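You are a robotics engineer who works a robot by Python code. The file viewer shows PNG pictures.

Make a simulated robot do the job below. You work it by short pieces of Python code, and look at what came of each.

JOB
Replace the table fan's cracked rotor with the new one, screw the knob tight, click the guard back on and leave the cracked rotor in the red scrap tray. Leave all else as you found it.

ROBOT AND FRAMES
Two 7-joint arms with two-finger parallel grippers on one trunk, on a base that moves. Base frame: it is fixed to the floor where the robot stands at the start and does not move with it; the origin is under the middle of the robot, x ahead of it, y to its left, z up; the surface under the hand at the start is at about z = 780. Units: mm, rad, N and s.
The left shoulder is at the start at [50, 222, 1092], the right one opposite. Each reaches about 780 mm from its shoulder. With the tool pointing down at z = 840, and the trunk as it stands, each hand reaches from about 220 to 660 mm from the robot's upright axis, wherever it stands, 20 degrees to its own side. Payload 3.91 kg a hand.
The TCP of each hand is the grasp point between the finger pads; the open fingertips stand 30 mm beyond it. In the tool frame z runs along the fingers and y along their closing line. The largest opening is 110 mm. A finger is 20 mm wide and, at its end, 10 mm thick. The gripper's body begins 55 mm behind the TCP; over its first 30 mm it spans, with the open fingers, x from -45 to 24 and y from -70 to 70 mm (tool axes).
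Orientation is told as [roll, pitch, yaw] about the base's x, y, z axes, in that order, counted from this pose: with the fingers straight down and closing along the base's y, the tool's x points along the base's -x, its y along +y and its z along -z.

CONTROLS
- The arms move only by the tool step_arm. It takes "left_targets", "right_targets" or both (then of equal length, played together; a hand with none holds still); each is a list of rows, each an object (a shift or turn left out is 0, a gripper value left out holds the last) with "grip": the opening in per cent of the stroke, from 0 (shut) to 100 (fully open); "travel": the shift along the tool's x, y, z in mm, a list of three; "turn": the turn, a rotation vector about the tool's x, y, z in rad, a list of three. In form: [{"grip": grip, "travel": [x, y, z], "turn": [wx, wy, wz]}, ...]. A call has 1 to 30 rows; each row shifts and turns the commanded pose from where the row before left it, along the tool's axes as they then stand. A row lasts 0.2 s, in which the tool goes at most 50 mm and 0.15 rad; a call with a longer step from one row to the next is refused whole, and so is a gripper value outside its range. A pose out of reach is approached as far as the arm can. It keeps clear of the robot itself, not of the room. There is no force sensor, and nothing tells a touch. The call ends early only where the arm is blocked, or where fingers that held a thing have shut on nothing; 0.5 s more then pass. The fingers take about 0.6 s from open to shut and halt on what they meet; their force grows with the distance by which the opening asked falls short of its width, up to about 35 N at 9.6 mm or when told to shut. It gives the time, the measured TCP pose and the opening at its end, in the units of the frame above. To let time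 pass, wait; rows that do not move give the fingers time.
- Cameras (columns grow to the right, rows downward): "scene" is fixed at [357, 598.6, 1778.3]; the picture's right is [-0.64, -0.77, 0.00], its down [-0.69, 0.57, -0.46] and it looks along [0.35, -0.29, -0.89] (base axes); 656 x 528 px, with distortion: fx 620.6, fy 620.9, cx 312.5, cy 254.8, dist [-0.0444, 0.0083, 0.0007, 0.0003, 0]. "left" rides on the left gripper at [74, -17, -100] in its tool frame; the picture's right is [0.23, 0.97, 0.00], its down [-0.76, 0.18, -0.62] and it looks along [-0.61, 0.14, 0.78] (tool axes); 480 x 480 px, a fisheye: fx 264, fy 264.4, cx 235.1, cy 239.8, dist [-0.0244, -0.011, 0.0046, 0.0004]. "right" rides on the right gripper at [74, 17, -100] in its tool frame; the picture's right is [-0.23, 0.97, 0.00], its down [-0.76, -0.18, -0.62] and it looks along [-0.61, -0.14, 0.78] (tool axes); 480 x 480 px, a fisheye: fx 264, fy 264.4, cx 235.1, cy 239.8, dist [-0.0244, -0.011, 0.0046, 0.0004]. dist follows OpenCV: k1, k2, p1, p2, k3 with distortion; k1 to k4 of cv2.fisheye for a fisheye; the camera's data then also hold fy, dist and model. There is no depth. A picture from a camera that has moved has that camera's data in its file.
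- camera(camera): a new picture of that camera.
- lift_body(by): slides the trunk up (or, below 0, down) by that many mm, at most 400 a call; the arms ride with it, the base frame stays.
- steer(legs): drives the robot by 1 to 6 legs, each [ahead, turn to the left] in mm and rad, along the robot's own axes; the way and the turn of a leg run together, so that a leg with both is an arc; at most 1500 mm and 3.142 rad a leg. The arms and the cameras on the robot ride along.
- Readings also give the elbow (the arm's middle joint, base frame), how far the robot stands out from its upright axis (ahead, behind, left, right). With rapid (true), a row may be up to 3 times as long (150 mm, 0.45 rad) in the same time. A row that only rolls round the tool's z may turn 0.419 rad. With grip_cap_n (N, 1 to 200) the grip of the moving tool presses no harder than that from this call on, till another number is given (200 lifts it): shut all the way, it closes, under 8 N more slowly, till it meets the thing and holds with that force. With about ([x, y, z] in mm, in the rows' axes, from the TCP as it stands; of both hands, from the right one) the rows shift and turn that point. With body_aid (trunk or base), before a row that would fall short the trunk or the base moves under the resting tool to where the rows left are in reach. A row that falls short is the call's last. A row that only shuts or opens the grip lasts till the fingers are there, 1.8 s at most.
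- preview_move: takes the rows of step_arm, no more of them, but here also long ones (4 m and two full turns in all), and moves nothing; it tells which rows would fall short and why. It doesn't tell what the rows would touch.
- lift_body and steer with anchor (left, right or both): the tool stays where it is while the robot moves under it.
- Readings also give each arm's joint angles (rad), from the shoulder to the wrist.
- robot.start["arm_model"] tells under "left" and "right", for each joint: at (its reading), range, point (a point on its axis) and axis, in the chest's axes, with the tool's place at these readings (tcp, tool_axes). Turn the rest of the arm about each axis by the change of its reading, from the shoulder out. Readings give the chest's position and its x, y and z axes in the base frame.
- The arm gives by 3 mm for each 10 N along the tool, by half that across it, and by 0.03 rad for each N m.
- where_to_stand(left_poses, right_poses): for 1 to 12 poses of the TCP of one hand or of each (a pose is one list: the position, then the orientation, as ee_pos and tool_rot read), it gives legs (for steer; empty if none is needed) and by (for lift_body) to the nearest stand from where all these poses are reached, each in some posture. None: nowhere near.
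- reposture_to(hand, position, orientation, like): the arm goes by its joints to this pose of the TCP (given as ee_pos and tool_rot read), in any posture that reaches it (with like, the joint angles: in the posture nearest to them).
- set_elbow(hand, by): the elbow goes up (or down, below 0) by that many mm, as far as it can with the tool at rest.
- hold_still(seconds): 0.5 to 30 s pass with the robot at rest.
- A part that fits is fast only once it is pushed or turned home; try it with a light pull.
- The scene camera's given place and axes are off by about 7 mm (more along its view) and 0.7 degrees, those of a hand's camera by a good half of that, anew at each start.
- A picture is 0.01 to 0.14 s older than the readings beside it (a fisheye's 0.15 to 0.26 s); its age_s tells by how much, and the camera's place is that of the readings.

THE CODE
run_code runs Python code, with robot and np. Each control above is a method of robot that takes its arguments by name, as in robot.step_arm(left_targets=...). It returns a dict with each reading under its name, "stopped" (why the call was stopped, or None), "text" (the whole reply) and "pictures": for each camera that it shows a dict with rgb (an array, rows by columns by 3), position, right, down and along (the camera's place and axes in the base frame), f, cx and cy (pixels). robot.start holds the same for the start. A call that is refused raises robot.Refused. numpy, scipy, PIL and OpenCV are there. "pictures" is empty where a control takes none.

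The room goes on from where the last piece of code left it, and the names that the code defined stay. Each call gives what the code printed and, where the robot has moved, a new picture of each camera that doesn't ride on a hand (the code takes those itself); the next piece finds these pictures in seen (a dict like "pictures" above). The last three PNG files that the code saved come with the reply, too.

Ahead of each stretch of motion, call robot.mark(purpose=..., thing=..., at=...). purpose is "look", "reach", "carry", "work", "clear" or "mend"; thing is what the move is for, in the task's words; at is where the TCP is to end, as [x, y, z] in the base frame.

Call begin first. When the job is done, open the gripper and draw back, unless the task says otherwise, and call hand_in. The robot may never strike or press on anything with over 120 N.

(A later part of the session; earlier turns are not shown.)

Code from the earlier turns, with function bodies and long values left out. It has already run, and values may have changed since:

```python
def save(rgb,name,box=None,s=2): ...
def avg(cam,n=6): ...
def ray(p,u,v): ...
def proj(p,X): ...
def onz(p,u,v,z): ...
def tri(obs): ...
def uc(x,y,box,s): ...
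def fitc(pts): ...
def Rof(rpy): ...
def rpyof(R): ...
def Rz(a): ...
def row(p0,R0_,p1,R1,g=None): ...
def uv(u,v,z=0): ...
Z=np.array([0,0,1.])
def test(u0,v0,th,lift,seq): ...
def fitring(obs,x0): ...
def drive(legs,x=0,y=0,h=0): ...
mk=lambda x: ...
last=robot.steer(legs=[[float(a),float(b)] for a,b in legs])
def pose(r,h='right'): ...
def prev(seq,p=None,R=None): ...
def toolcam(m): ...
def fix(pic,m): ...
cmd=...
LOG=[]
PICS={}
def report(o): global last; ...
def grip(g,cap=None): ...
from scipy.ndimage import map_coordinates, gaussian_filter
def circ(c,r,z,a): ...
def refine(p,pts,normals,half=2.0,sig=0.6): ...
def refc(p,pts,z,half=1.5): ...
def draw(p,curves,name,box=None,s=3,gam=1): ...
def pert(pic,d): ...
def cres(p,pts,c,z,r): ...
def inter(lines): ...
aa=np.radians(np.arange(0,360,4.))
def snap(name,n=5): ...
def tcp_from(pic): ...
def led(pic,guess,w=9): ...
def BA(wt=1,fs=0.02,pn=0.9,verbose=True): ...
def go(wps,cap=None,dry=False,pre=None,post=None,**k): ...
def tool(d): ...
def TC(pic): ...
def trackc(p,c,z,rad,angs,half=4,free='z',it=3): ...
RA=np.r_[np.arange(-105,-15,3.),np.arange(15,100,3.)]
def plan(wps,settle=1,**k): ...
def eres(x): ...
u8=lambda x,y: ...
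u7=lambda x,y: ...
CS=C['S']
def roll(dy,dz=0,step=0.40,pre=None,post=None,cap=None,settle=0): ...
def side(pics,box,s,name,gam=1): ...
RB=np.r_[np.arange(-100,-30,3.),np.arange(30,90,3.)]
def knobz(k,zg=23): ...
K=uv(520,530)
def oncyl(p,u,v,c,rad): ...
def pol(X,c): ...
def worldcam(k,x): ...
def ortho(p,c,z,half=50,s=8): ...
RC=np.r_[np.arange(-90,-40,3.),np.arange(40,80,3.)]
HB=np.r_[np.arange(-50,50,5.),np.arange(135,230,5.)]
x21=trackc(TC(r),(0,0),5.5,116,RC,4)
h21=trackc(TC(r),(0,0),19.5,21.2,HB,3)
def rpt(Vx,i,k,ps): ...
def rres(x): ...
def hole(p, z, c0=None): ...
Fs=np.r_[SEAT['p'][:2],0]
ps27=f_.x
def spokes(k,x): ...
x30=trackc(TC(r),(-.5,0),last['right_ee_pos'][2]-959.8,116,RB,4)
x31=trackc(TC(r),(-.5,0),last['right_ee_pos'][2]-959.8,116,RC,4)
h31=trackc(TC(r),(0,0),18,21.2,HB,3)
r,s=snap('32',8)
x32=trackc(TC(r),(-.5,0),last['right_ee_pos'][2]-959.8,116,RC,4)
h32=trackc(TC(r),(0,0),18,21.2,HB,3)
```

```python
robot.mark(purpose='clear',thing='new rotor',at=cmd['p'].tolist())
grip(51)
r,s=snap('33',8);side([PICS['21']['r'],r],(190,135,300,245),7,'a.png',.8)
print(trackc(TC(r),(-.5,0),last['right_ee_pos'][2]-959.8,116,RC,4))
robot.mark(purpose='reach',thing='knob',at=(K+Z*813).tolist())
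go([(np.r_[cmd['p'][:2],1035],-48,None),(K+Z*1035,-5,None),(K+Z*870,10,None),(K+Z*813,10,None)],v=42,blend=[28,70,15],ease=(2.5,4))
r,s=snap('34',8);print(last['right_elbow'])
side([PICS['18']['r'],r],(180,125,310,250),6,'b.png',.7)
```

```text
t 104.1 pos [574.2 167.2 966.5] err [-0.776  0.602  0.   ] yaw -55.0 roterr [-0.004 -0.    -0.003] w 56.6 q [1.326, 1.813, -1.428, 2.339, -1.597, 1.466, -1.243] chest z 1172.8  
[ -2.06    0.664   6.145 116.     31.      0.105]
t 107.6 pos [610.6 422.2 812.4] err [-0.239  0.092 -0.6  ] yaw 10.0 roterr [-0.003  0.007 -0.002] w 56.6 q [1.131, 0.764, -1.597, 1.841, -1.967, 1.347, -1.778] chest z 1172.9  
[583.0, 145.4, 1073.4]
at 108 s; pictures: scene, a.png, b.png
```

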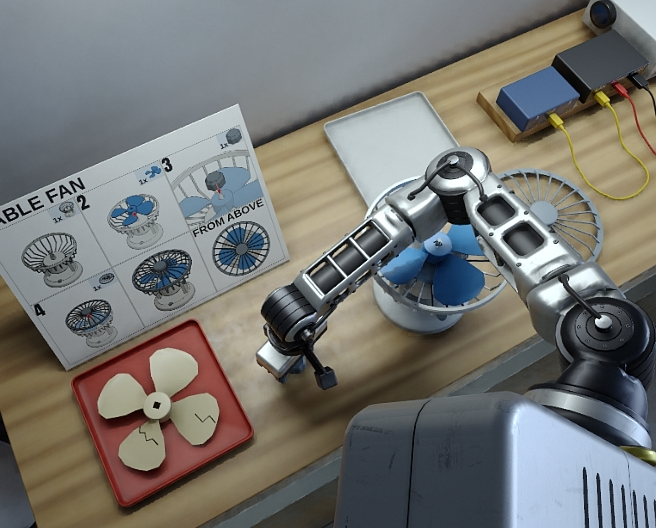

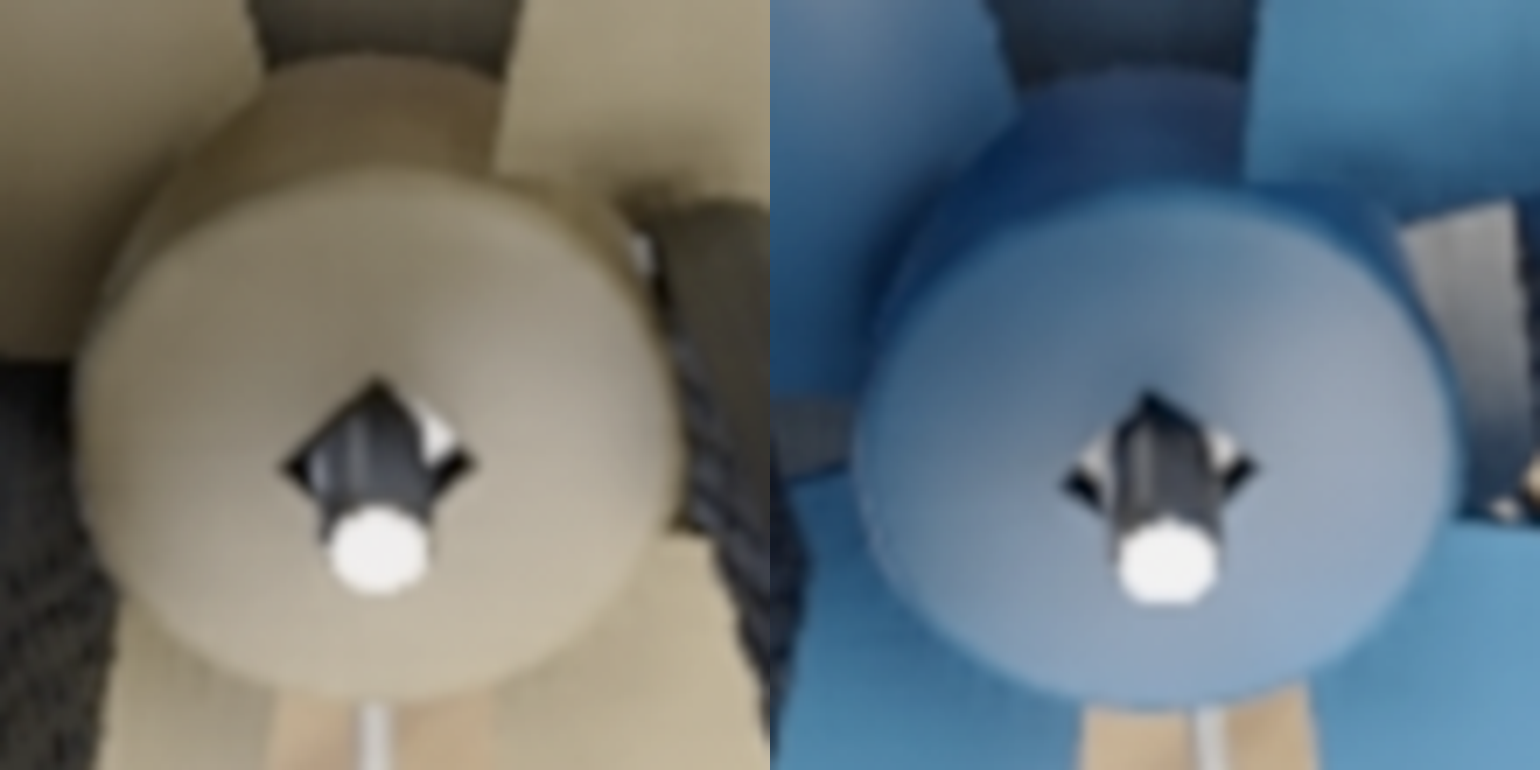

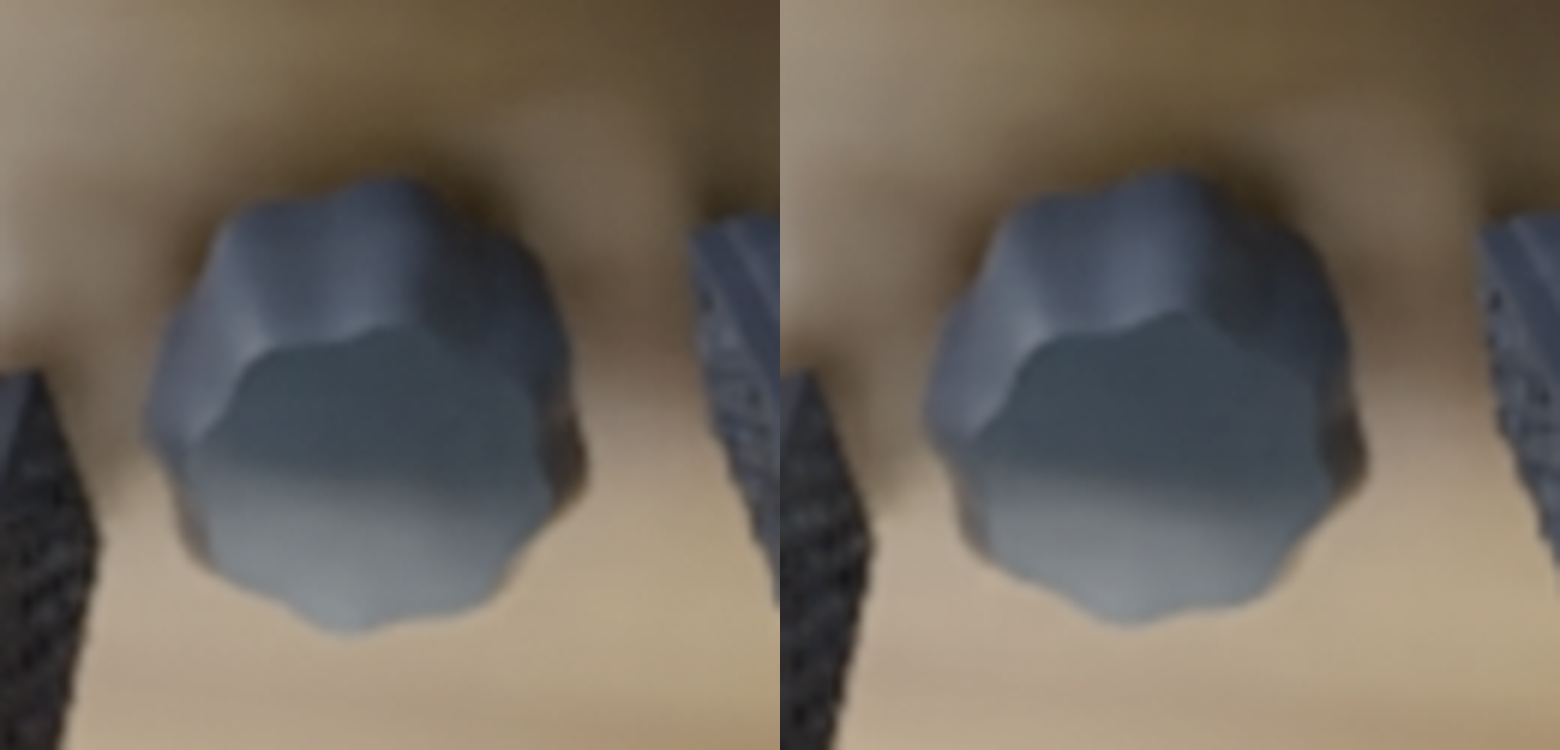

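```python
grip(0);assert 31<last['right_grip_width']<36
F=np.array([575.7,166.6,0])
robot.mark(purpose='carry',thing='knob',at=(F+Z*987).tolist())
go([(K+Z*1045,18,None),(F+Z*1045,31,None),(F+Z*999,33,None)],v=42,blend=[70,28],ease=(2.5,5),settle=2)
r,s=snap('35',8)
x35=trackc(TC(r),(0,0),last['right_ee_pos'][2]-959.8,116,RB,5);print(x35)
side([PICS['10']['r'],PICS['15']['r'],r],(190,125,300,250),5,'b.png',.7)
```

```text
t 108.6 pos [610.6 422.3 812.4] err [-0.239  0.192 -0.6  ] yaw 10.0 roterr [-0.002  0.007  0.   ] w 33.3 q [1.131, 0.764, -1.597, 1.841, -1.967, 1.346, -1.778] chest z 1172.9  
t 112.4 pos [575.6 165.2 999.6] err [-0.1 -1.4  0.6] yaw 33.0 roterr [-0.005 -0.001  0.   ] w 33.3 q [1.433, 1.817, -1.384, 2.334, -1.513, 1.588, -2.787] chest z 1173.4  
[ -1.725   0.445  39.367 116.     41.      0.095]
at 112 s; pictures: scene, b.png
```

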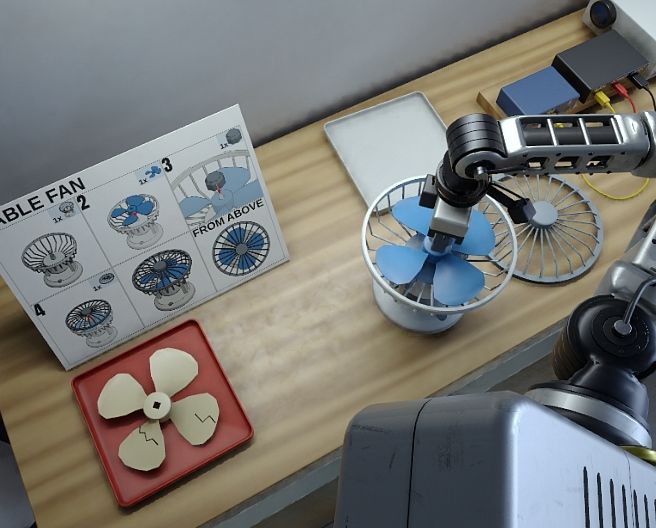

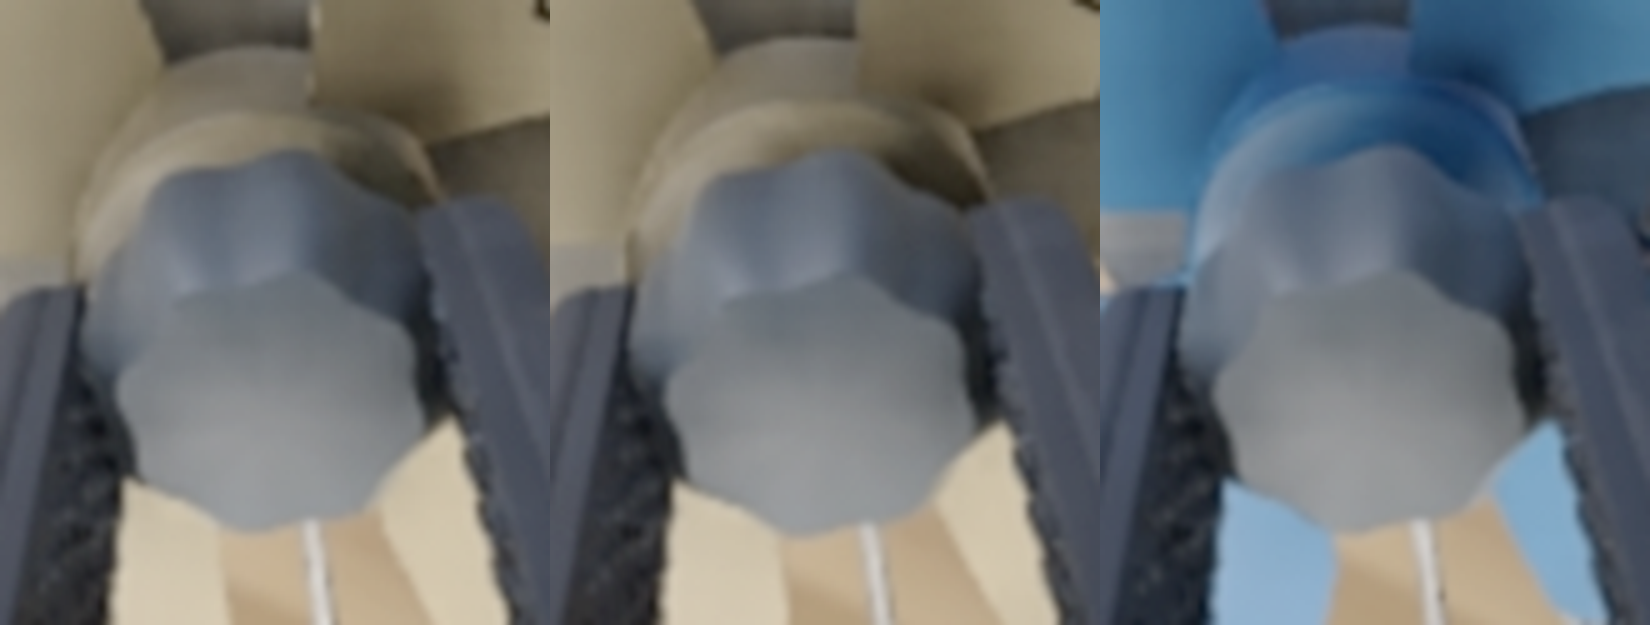

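```python
go([(tool([-2.0,0.7,3]),None,None)],v=4,ease=(.5,.5),settle=1)
r,s=snap('36',6)
x=trackc(TC(r),(0,0),last['right_ee_pos'][2]-959.8,116,RB,4);print(x)
e=x[:2]-[0.4,-0.27];print(e)
if np.linalg.norm(e)<1.3:
    go([(tool([*(e*.8),2]),None,None),(tool([*(e*.8),x[2]-24.0]),None,None)],v=4,blend=1,ease=(1,1),settle=1)
    r,s=snap('37',6);print(knobz('37',last['right_ee_pos'][2]-960.3))
    side([PICS['14']['r'],PICS['35']['r'],r],(190,125,300,250),5,'b.png',.7)
```

```text
t 113.3 pos [577.8 167.8 995.8] err [ 0.804 -0.476 -0.2  ] yaw 33.0 roterr [-0.004 -0.001  0.   ] w 33.3 q [1.426, 1.805, -1.391, 2.33, -1.522, 1.578, -2.779] chest z 1173.4  
[  1.813  -0.442  36.611 116.     41.      0.087]
[ 1.413 -0.172]
at 113 s; pictures: scene
```

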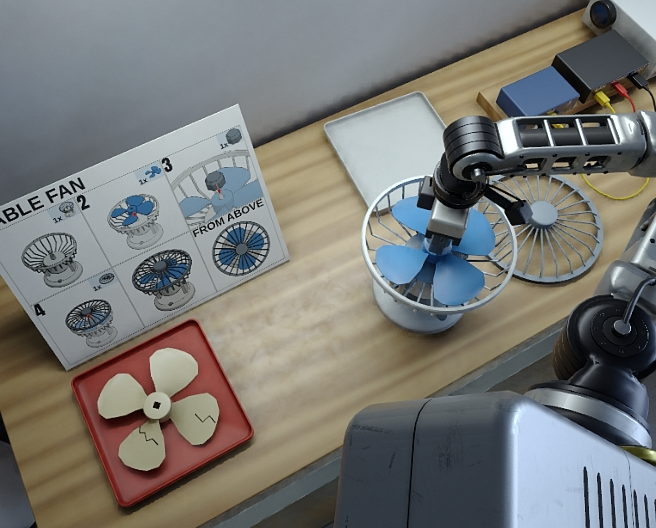

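```python
go([(tool([0.95,-0.1,0.8]),None,None),(tool([0.95,-0.1,12.3]),None,None)],v=3,blend=.5,ease=(1.5,1),settle=1)
r,s=snap('37',6);print(knobz('37',last['right_ee_pos'][2]-960.3))
side([PICS['14']['r'],PICS['35']['r'],r],(190,125,300,250),5,'b.png',.7)
```

```text
t 114.8 pos [576.  167.2 985.8] err [-0.254 -0.475  2.1  ] yaw 33.0 roterr [-0.006  0.002 -0.002] w 33.3 q [1.403, 1.808, -1.414, 2.33, -1.546, 1.545, -2.784] chest z 1173.8  
(array([-0.103,  0.061, 26.023]), np.float64(12.189745899907956))
at 115 s; pictures: scene, b.png
```

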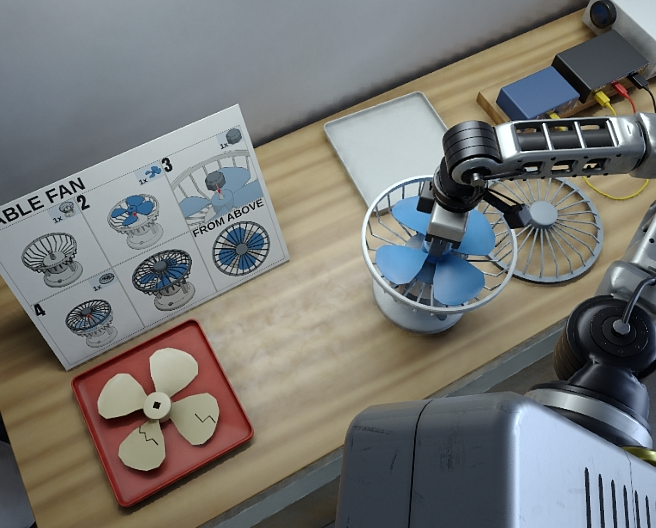

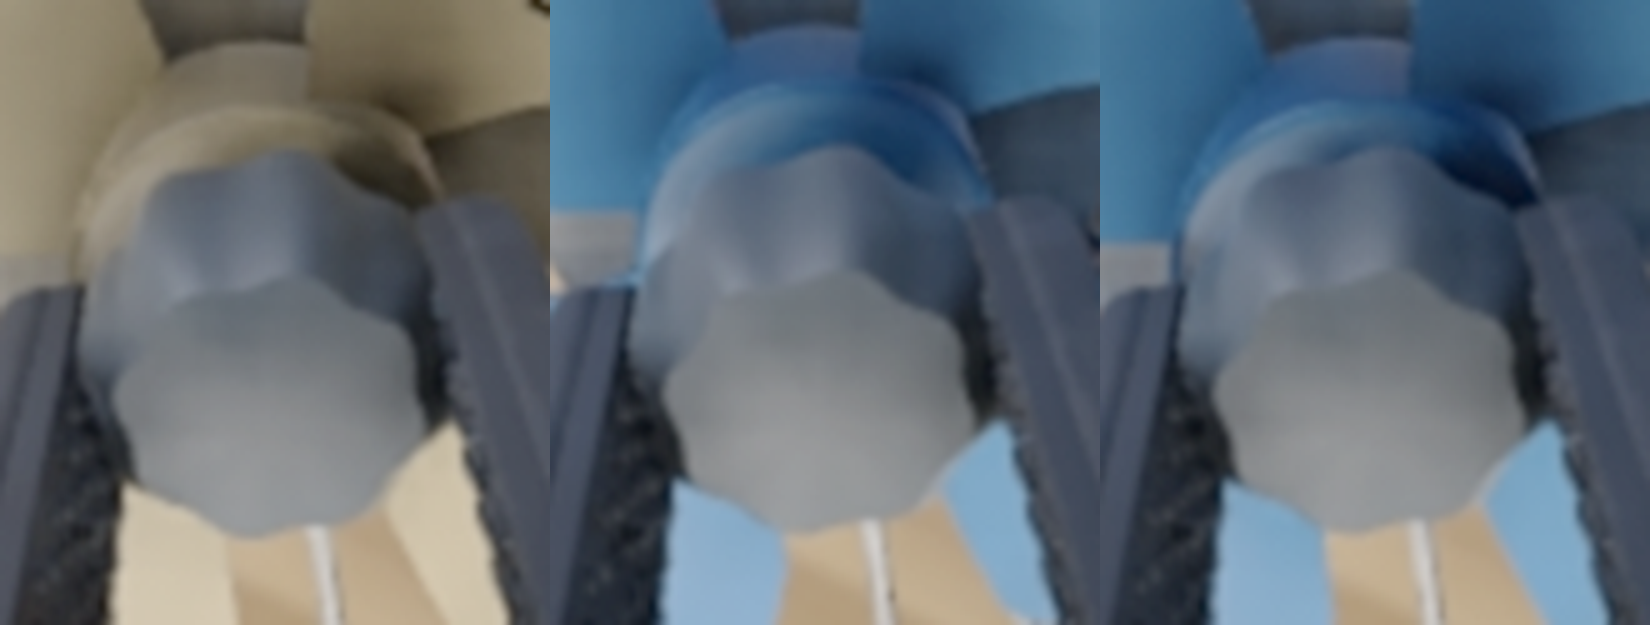

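```python
robot.mark(purpose='work',thing='knob',at=(F+Z*982).tolist())
roll(-315,dz=-1.5,step=.41,settle=1)
r,s=snap('38',6);print(knobz('38',last['right_ee_pos'][2]-960.3))
side([PICS['37']['r'],r],(180,125,310,250),6,'b.png',.7)
```

```text
t 118.2 pos [575.8 166.9 985. ] err [-0.454 -0.775  2.8  ] yaw -282.0 roterr [ 0.002 -0.002  0.002] w 33.3 q [1.429, 1.813, -1.445, 2.334, -1.555, 1.536, 2.709] chest z 1173.0  
(array([ 0.057, -0.024, 24.815]), np.float64(11.153724429517064))
at 118 s; pictures: scene, b.png
```

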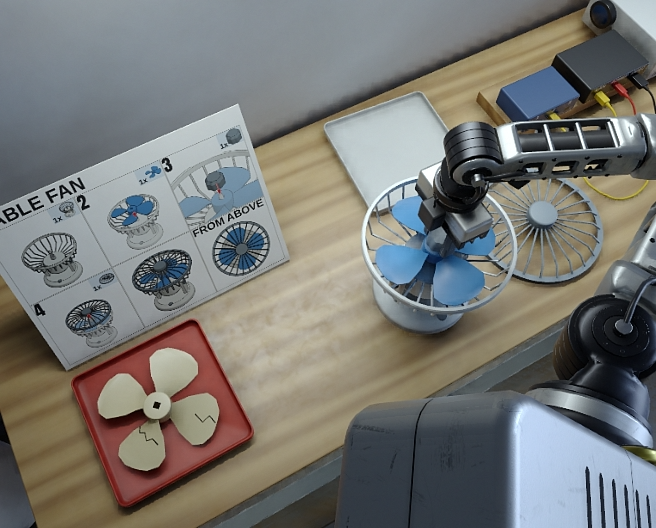

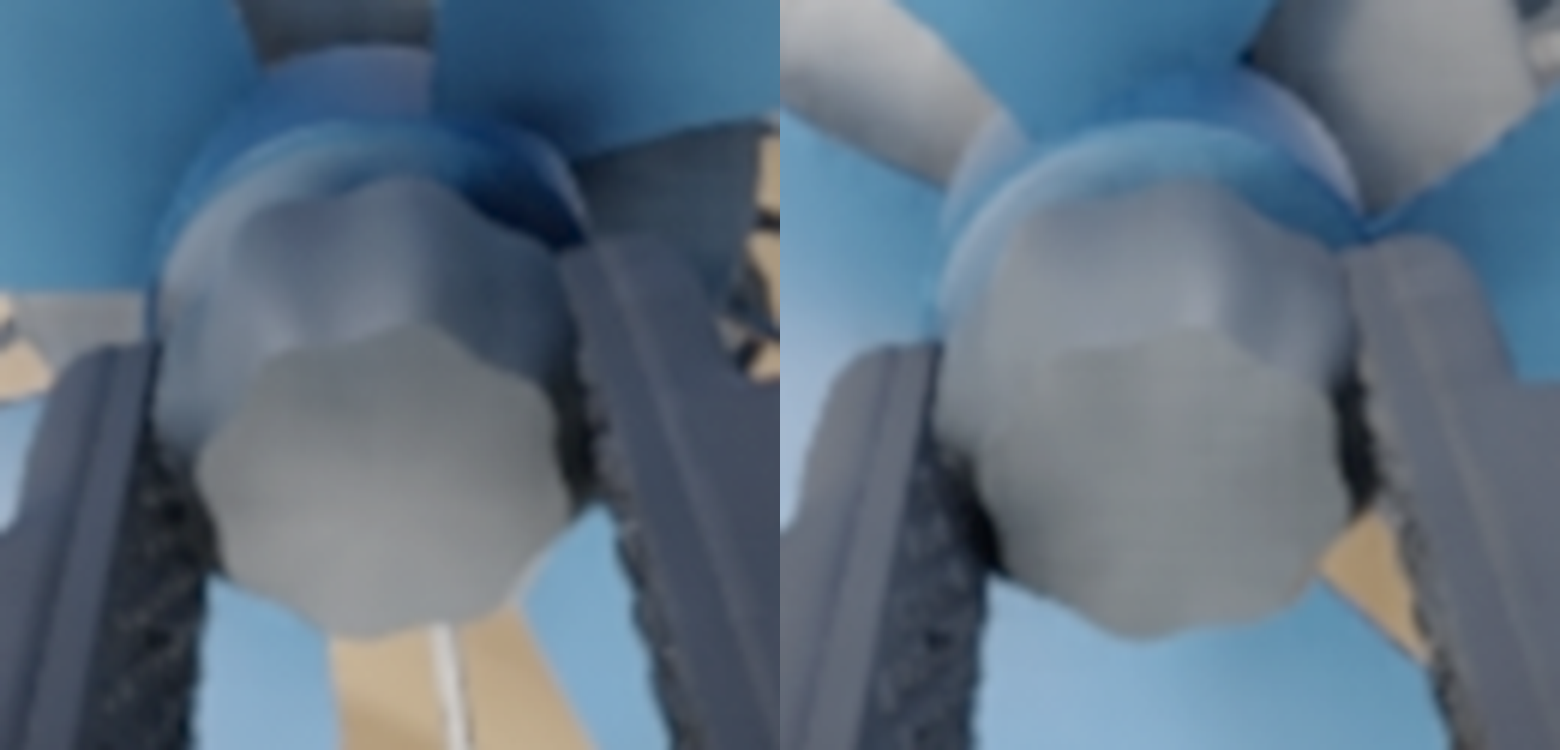

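```python
robot.mark(purpose='work',thing='knob',at=(F+Z*981).tolist())
for k in ('39','40'):
    roll(315,dz=1.2,pre=45,step=.41)
    roll(-315,dz=-1.8,pre=0,step=.41,settle=1 if k=='40' else 0)
    if k=='40': r,s=snap(k,6);print(knobz(k,last['right_ee_pos'][2]-960.3))
side([PICS['38']['r'],r],(180,125,310,250),6,'b.png',.7)
```

```text
t 122.1 pos [577.7 166.6 983.7] err [ 1.446 -1.075  0.3  ] yaw 33.0 roterr [-0.001 -0.003  0.   ] w 49.5 q [1.382, 1.813, -1.403, 2.334, -1.55, 1.527, -2.784] chest z 1172.2  
t 125.9 pos [576.4 167.9 982.7] err [0.146 0.225 1.1  ] yaw -282.0 roterr [ 0.001 -0.001  0.001] w 33.1 q [1.328, 1.817, -1.358, 2.334, -1.541, 1.511, 2.71] chest z 1172.1  
t 129.8 pos [576.6 167.6 984.5] err [ 0.346 -0.075  1.7  ] yaw 33.0 roterr [0.002 0.    0.006] w 49.2 q [1.426, 1.81, -1.449, 2.33, -1.557, 1.532, -2.791] chest z 1173.7  
t 133.6 pos [577.2 168.1 982.4] err [0.946 0.425 1.4  ] yaw -282.0 roterr [ 0.004 -0.002 -0.   ] w 33.5 q [1.374, 1.815, -1.401, 2.334, -1.55, 1.52, 2.712] chest z 1171.8  
(array([ 0.729, -0.36 , 21.825]), np.float64(9.060562780367116))
at 134 s; pictures: scene, b.png
```

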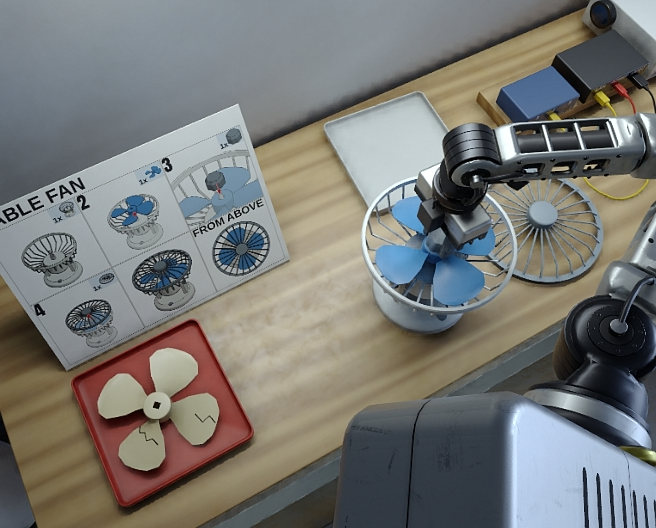

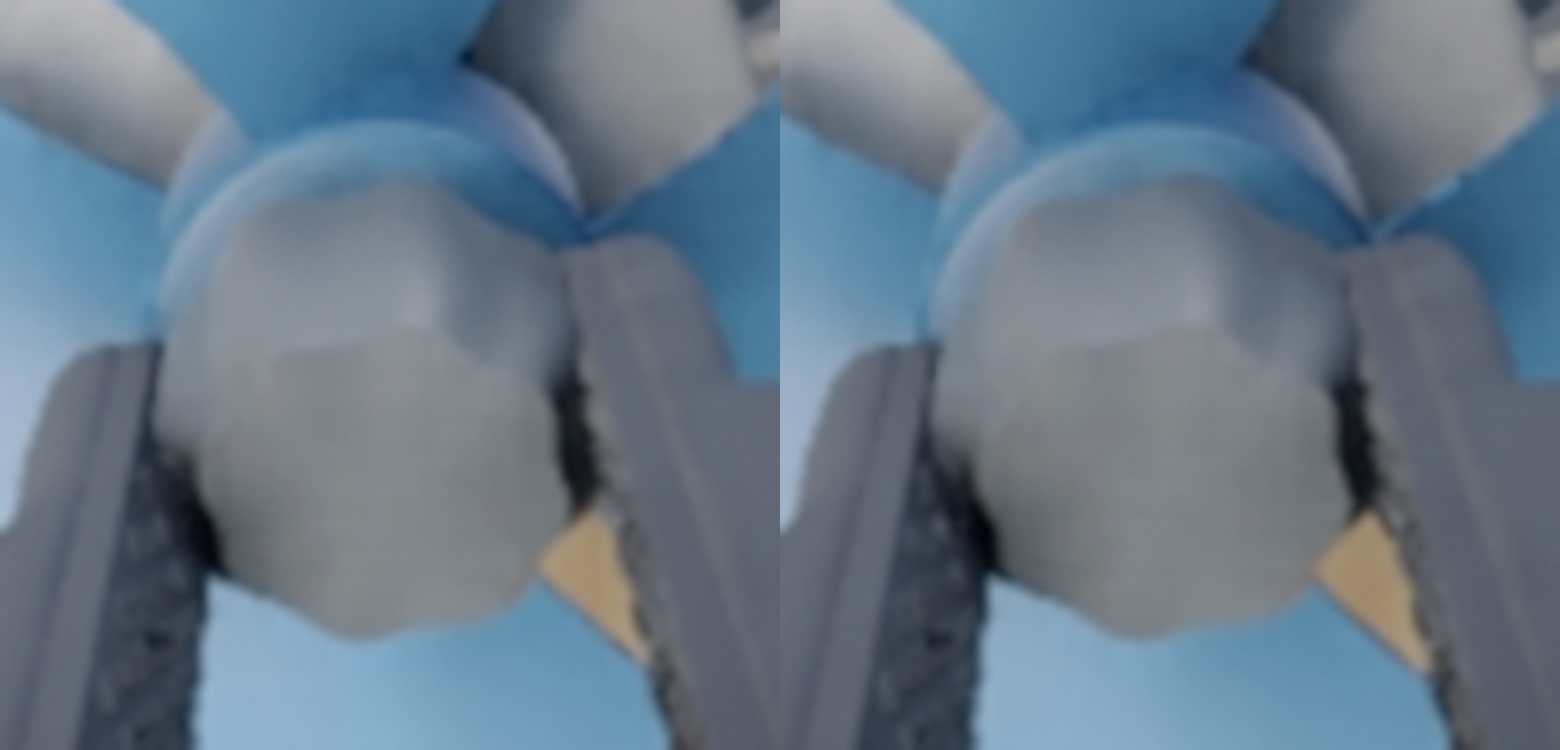

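```python
def polar(p):
    q=dict(CS,rgb=p['rgb']);im=p['rgb'].astype(float);f=(im[...,2]-im[...,0])/(im.sum(2)+1)
    a=np.radians(np.arange(40,215,.1));out=[]
    for rad in (60,70,80):
        uv_=proj(q,circ(F,rad,936,a));out.append(np.clip(map_coordinates(f,[uv_[:,1],uv_[:,0]],order=1),.04,.11))
    return np.array(out)
def fanrot(p,ref):
    A,B=polar(ref),polar(p);sh=np.arange(-350,351)
    e=[np.mean((A[:,350:-350]-B[:,350+k:B.shape[1]-350+k])**2) for k in sh];return sh[np.argmin(e)]/10
robot.mark(purpose='work',thing='knob',at=(F+Z*980).tolist())
roll(315,dz=1.0,pre=45,step=.41)
roll(-315,dz=-1.8,pre=0,step=.41,settle=1)
r,s=snap('41',6);print(knobz('41',last['right_ee_pos'][2]-960.3),fanrot(s,PICS['38']['s']),fanrot(PICS['37']['s'],PICS['38']['s']),fanrot(PICS['33']['s'],PICS['38']['s']))
side([PICS['40']['r'],r],(180,125,310,250),6,'b.png',.7)
```

```text
t 137.4 pos [576.2 168.  982.9] err [-0.054  0.325  0.9  ] yaw 33.0 roterr [ 0.004 -0.     0.006] w 49.6 q [1.349, 1.815, -1.374, 2.332, -1.543, 1.52, -2.793] chest z 1170.2  
t 141.2 pos [576.  167.3 982.8] err [-0.254 -0.375  2.6  ] yaw -282.0 roterr [0.002 0.001 0.001] w 33.6 q [1.368, 1.817, -1.401, 2.334, -1.553, 1.515, 2.71] chest z 1174.0  
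(array([ 0.309, -0.06 , 22.036]), np.float64(8.092028219130505)) -0.1 -0.1 -0.1
at 141 s; pictures: scene, b.png
```

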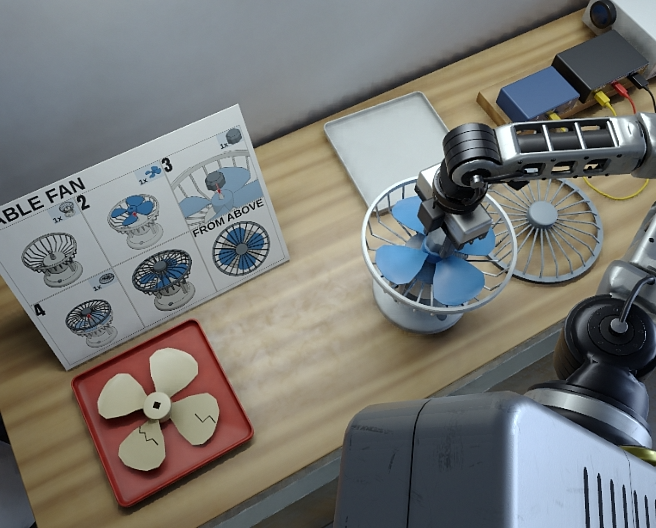

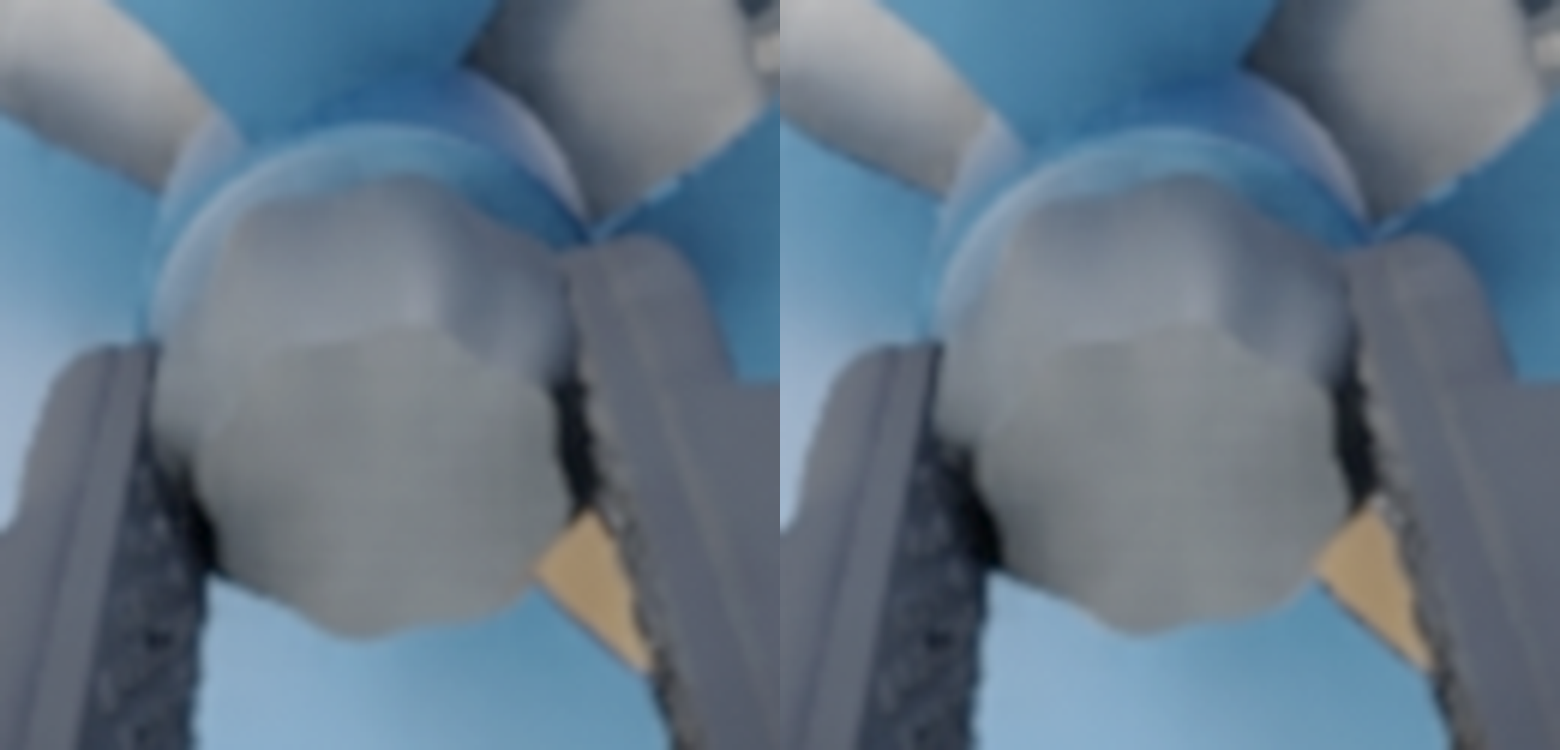

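```python
robot.mark(purpose='work',thing='knob',at=(F+Z*979).tolist())
roll(315,dz=1.0,pre=45,step=.41)
roll(-165,dz=-2.5,pre=0,step=.41)
def state():
    s=robot.camera(camera='scene')['pictures']['scene'];fr=fanrot(s,PICS['38']['s']);print('  fan turned',fr);return fr
w0=last['right_grip_width'];fr=state()
while abs(fr)<1 and abs(last['right_grip_width']-w0)<.6 and LOG[-1][3][2]<.016 and cmd['yaw']>-275:
    roll(-20,step=.41);fr=state()
r,s=snap('42',6);print(knobz('42',last['right_ee_pos'][2]-960.3))
side([PICS['9']['r'],r],(180,125,310,250),6,'b.png',.7)
```

```text
t 145.0 pos [576.5 167.2 982.7] err [ 0.246 -0.475  1.5  ] yaw 33.0 roterr [0.004 0.001 0.005] w 49.4 q [1.398, 1.813, -1.426, 2.332, -1.557, 1.524, -2.789] chest z 1173.9  
t 147.7 pos [575.9 167.1 981.7] err [-0.354 -0.575  3.   ] yaw -132.0 roterr [-0.002  0.001 -0.001] w 33.0 q [1.374, 1.815, -1.408, 2.334, -1.557, 1.52, 0.093] chest z 1173.5  
  fan turned -0.2
t 148.4 pos [576.  167.6 981.6] err [-0.254 -0.075  2.9  ] yaw -152.0 roterr [-0.001  0.005  0.027] w 33.6 q [1.354, 1.813, -1.393, 2.332, -1.553, 1.518, 0.417] chest z 1173.4  
  fan turned -0.4
(array([ 0.27 , -0.101, 21.221]), np.float64(7.374311092234555))
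at 148 s; pictures: scene, b.png
```

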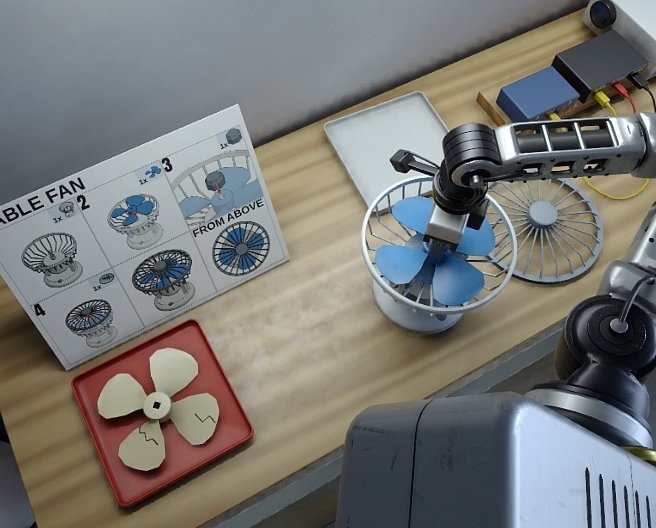

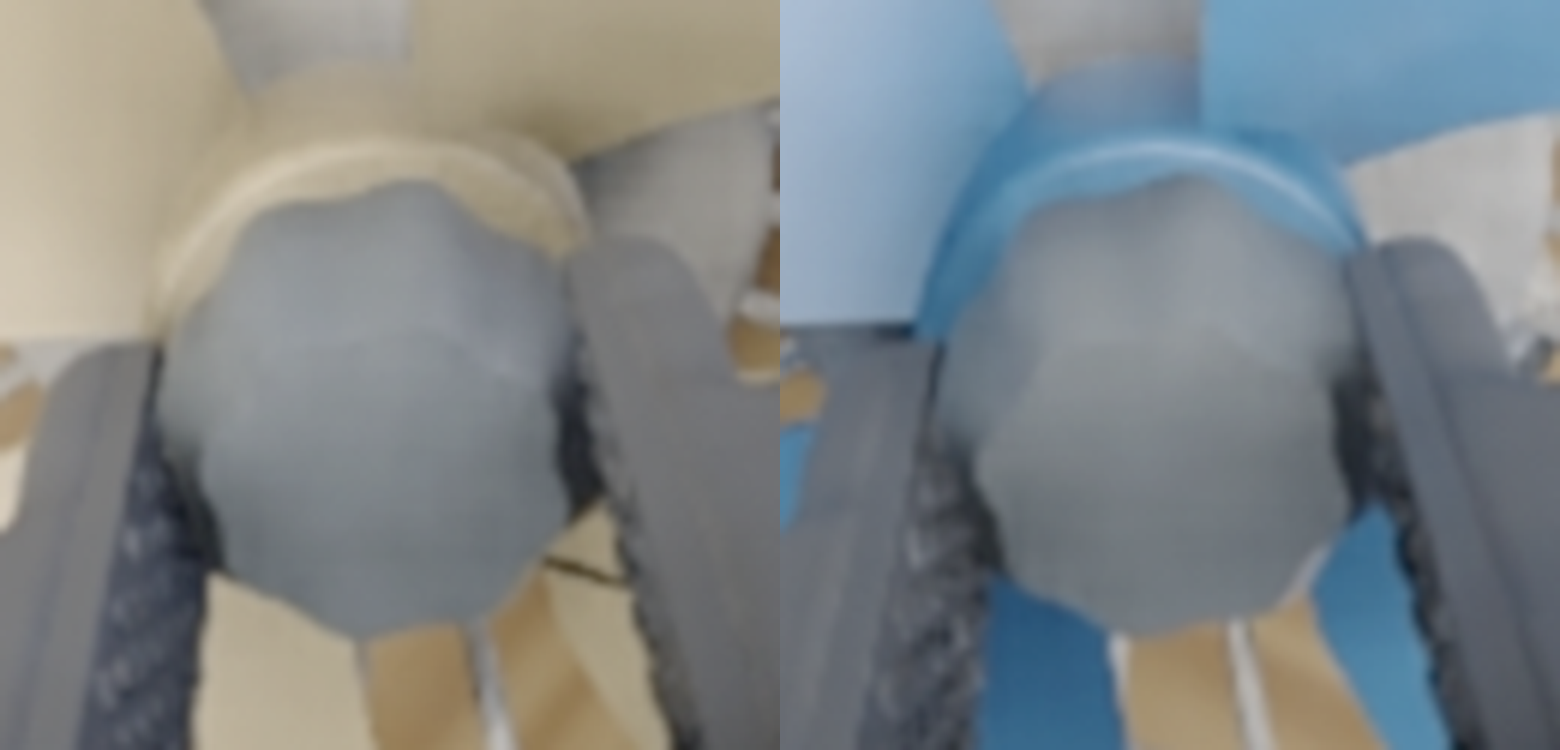

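```python
roll(-4,step=.41,settle=1);fr=state()
r,s=snap('43',6);print(knobz('43',last['right_ee_pos'][2]-960.3))
side([PICS['42']['r'],r],(180,125,310,250),6,'b.png',.7)
side([PICS['7']['s'],s],(355,165,525,340),4.5,'a.png')
```

```text
t 149.0 pos [575.7 168.  981.6] err [-0.554  0.325  2.9  ] yaw -156.0 roterr [-0.005  0.001  0.027] w 34.2 q [1.349, 1.81, -1.388, 2.334, -1.557, 1.515, 0.496] chest z 1173.4  
  fan turned -1.0
(array([-0.525, -0.244, 21.122]), np.float64(7.755537693495953))
at 149 s; pictures: scene, b.png, a.png
```

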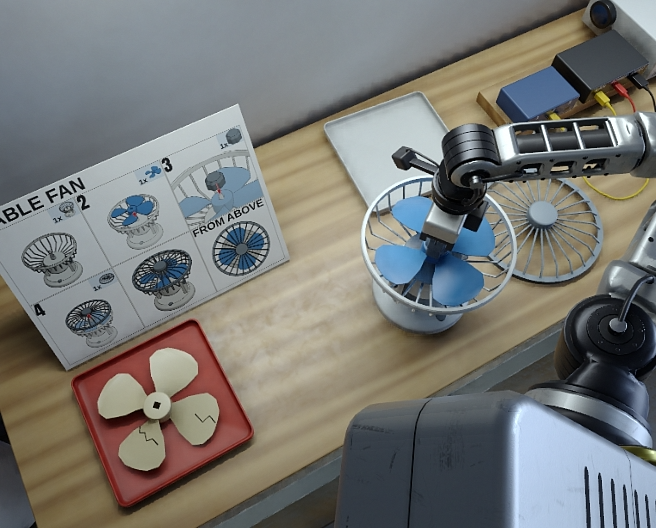

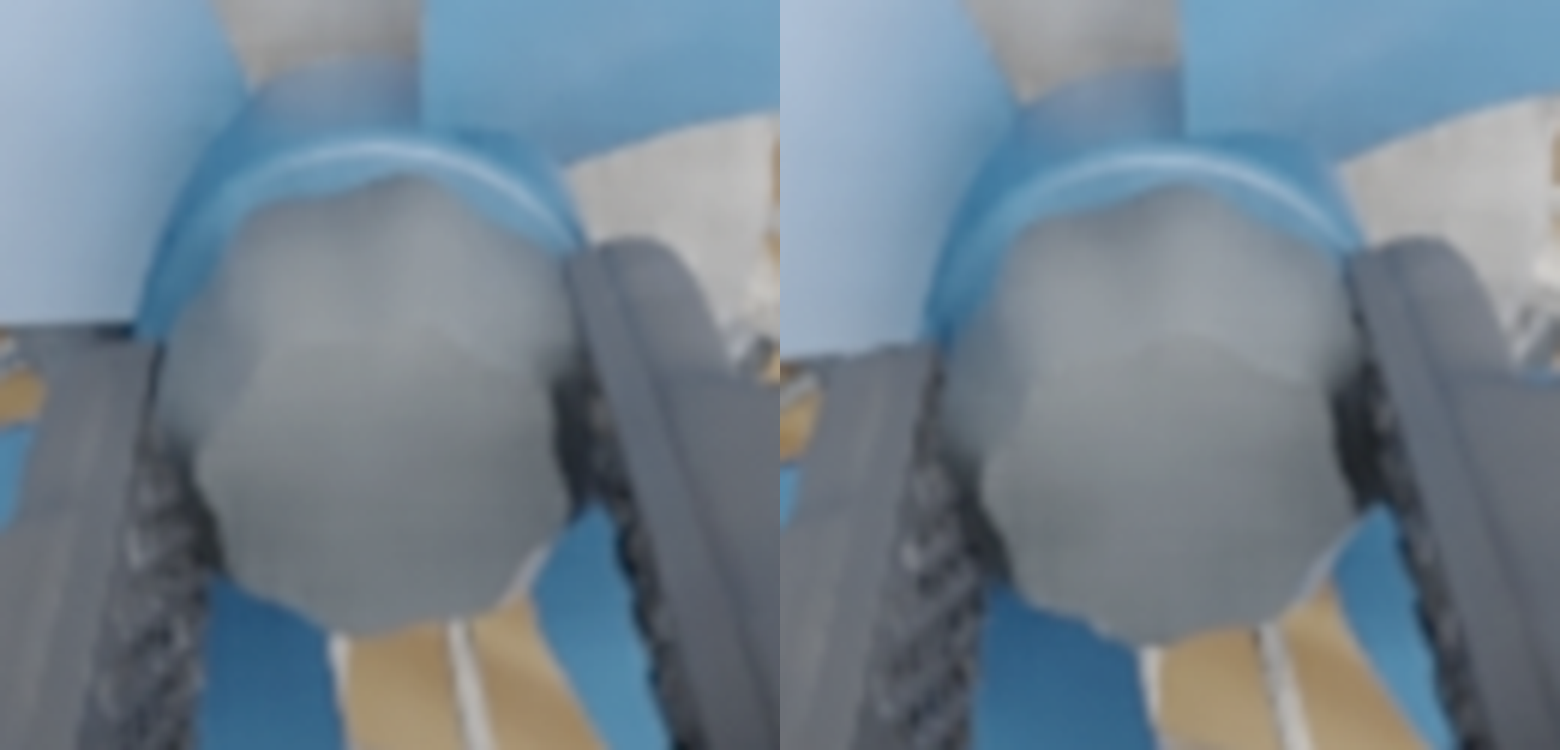

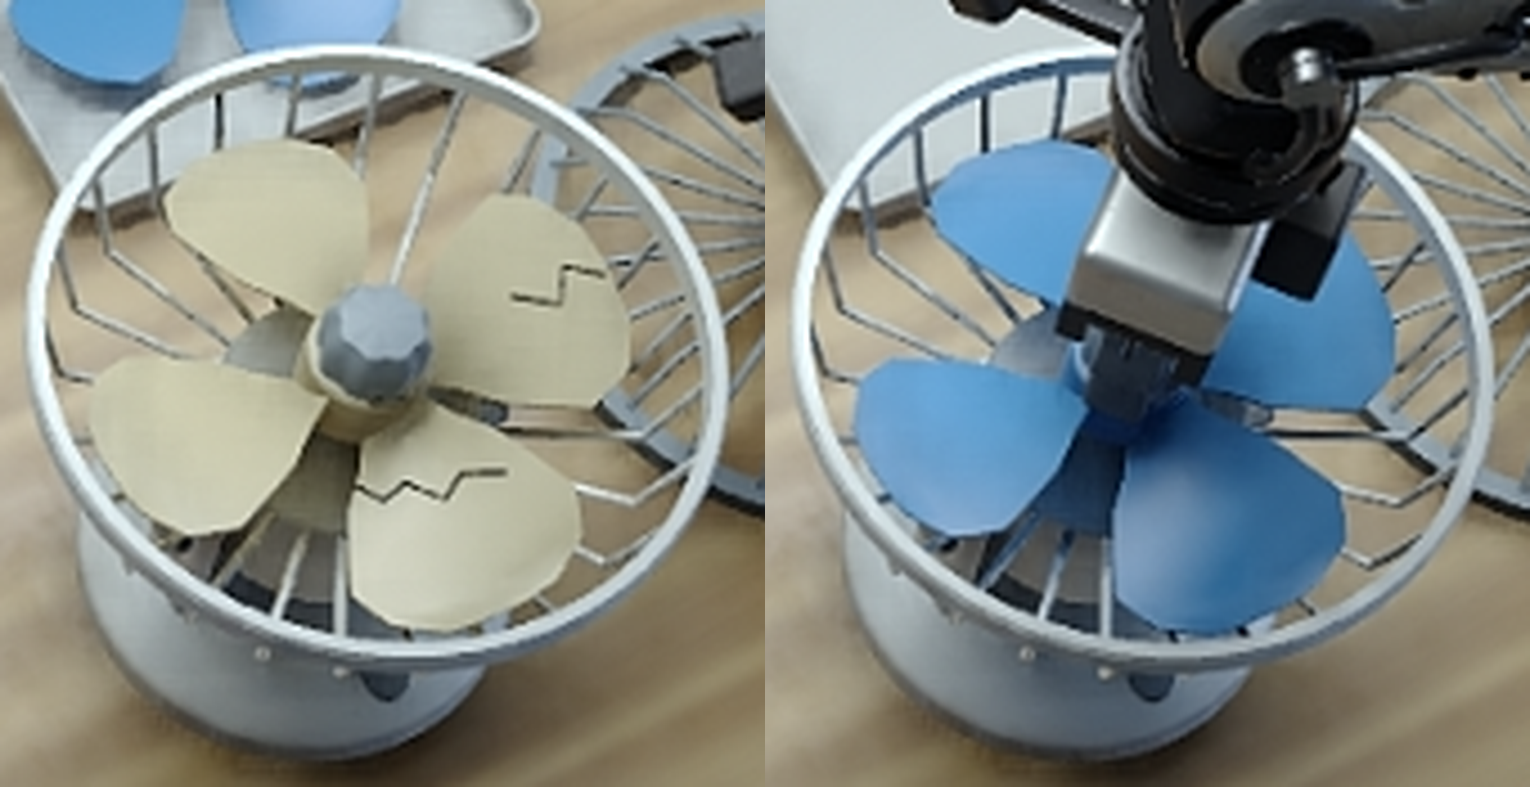

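```python
robot.mark(purpose='clear',thing='knob',at=cmd['p'].tolist())
grip(50)
Gg=np.array([531.9,-89.0,0])
robot.mark(purpose='reach',thing='guard',at=(Gg+Z*844).tolist())
go([(np.r_[cmd['p'][:2],1040],-148,None),(Gg+Z*1040,-110,64),(Gg+Z*910,-100,None),(Gg+Z*844,-100,None)],v=42,blend=[28,70,15],ease=(2.5,4))
r,s=snap('44',6);x44=trackc(TC(r),(0,0),54.5,121.3,RA,5);print(x44,[trackc(TC(PICS[k]['r']),(-3,0),54,121.3,RA,4) for k in '567'])
draw(TC(r),[circ(x44,x44[3],x44[2],aa)],'a.png',(20,0,460,340),2.7)
side([PICS['7']['s'],s],(400,210,475,285),10,'b.png')
```

```text
t 149.8 pos [576.6 168.2 980.1] err [0.346 0.525 1.4  ] yaw -156.0 roterr [-0.003 -0.001 -0.003] w 54.9 q [1.395, 1.806, -1.428, 2.334, -1.562, 1.525, 0.522] chest z 1172.9  
t 153.3 pos [535.2 -88.9 845.3] err [3.3 0.1 1.3] yaw -100.0 roterr [-0.002 -0.001  0.004] w 70.0 q [1.627, 2.197, -2.044, 1.71, -1.674, 1.152, -1.447] chest z 1173.1  
[ -0.359  -2.045  57.154 121.3    52.      0.101] [array([ -3.279,  -0.505,  53.505, 121.3  ,  50.   ,   0.106]), array([ -2.48 ,  -0.277,  53.742, 121.3  ,  50.   ,   0.122]), array([ -2.554,  -0.381,  53.645, 121.3  ,  52.   ,   0.1  ])]
at 153 s; pictures: scene, a.png, b.png
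```

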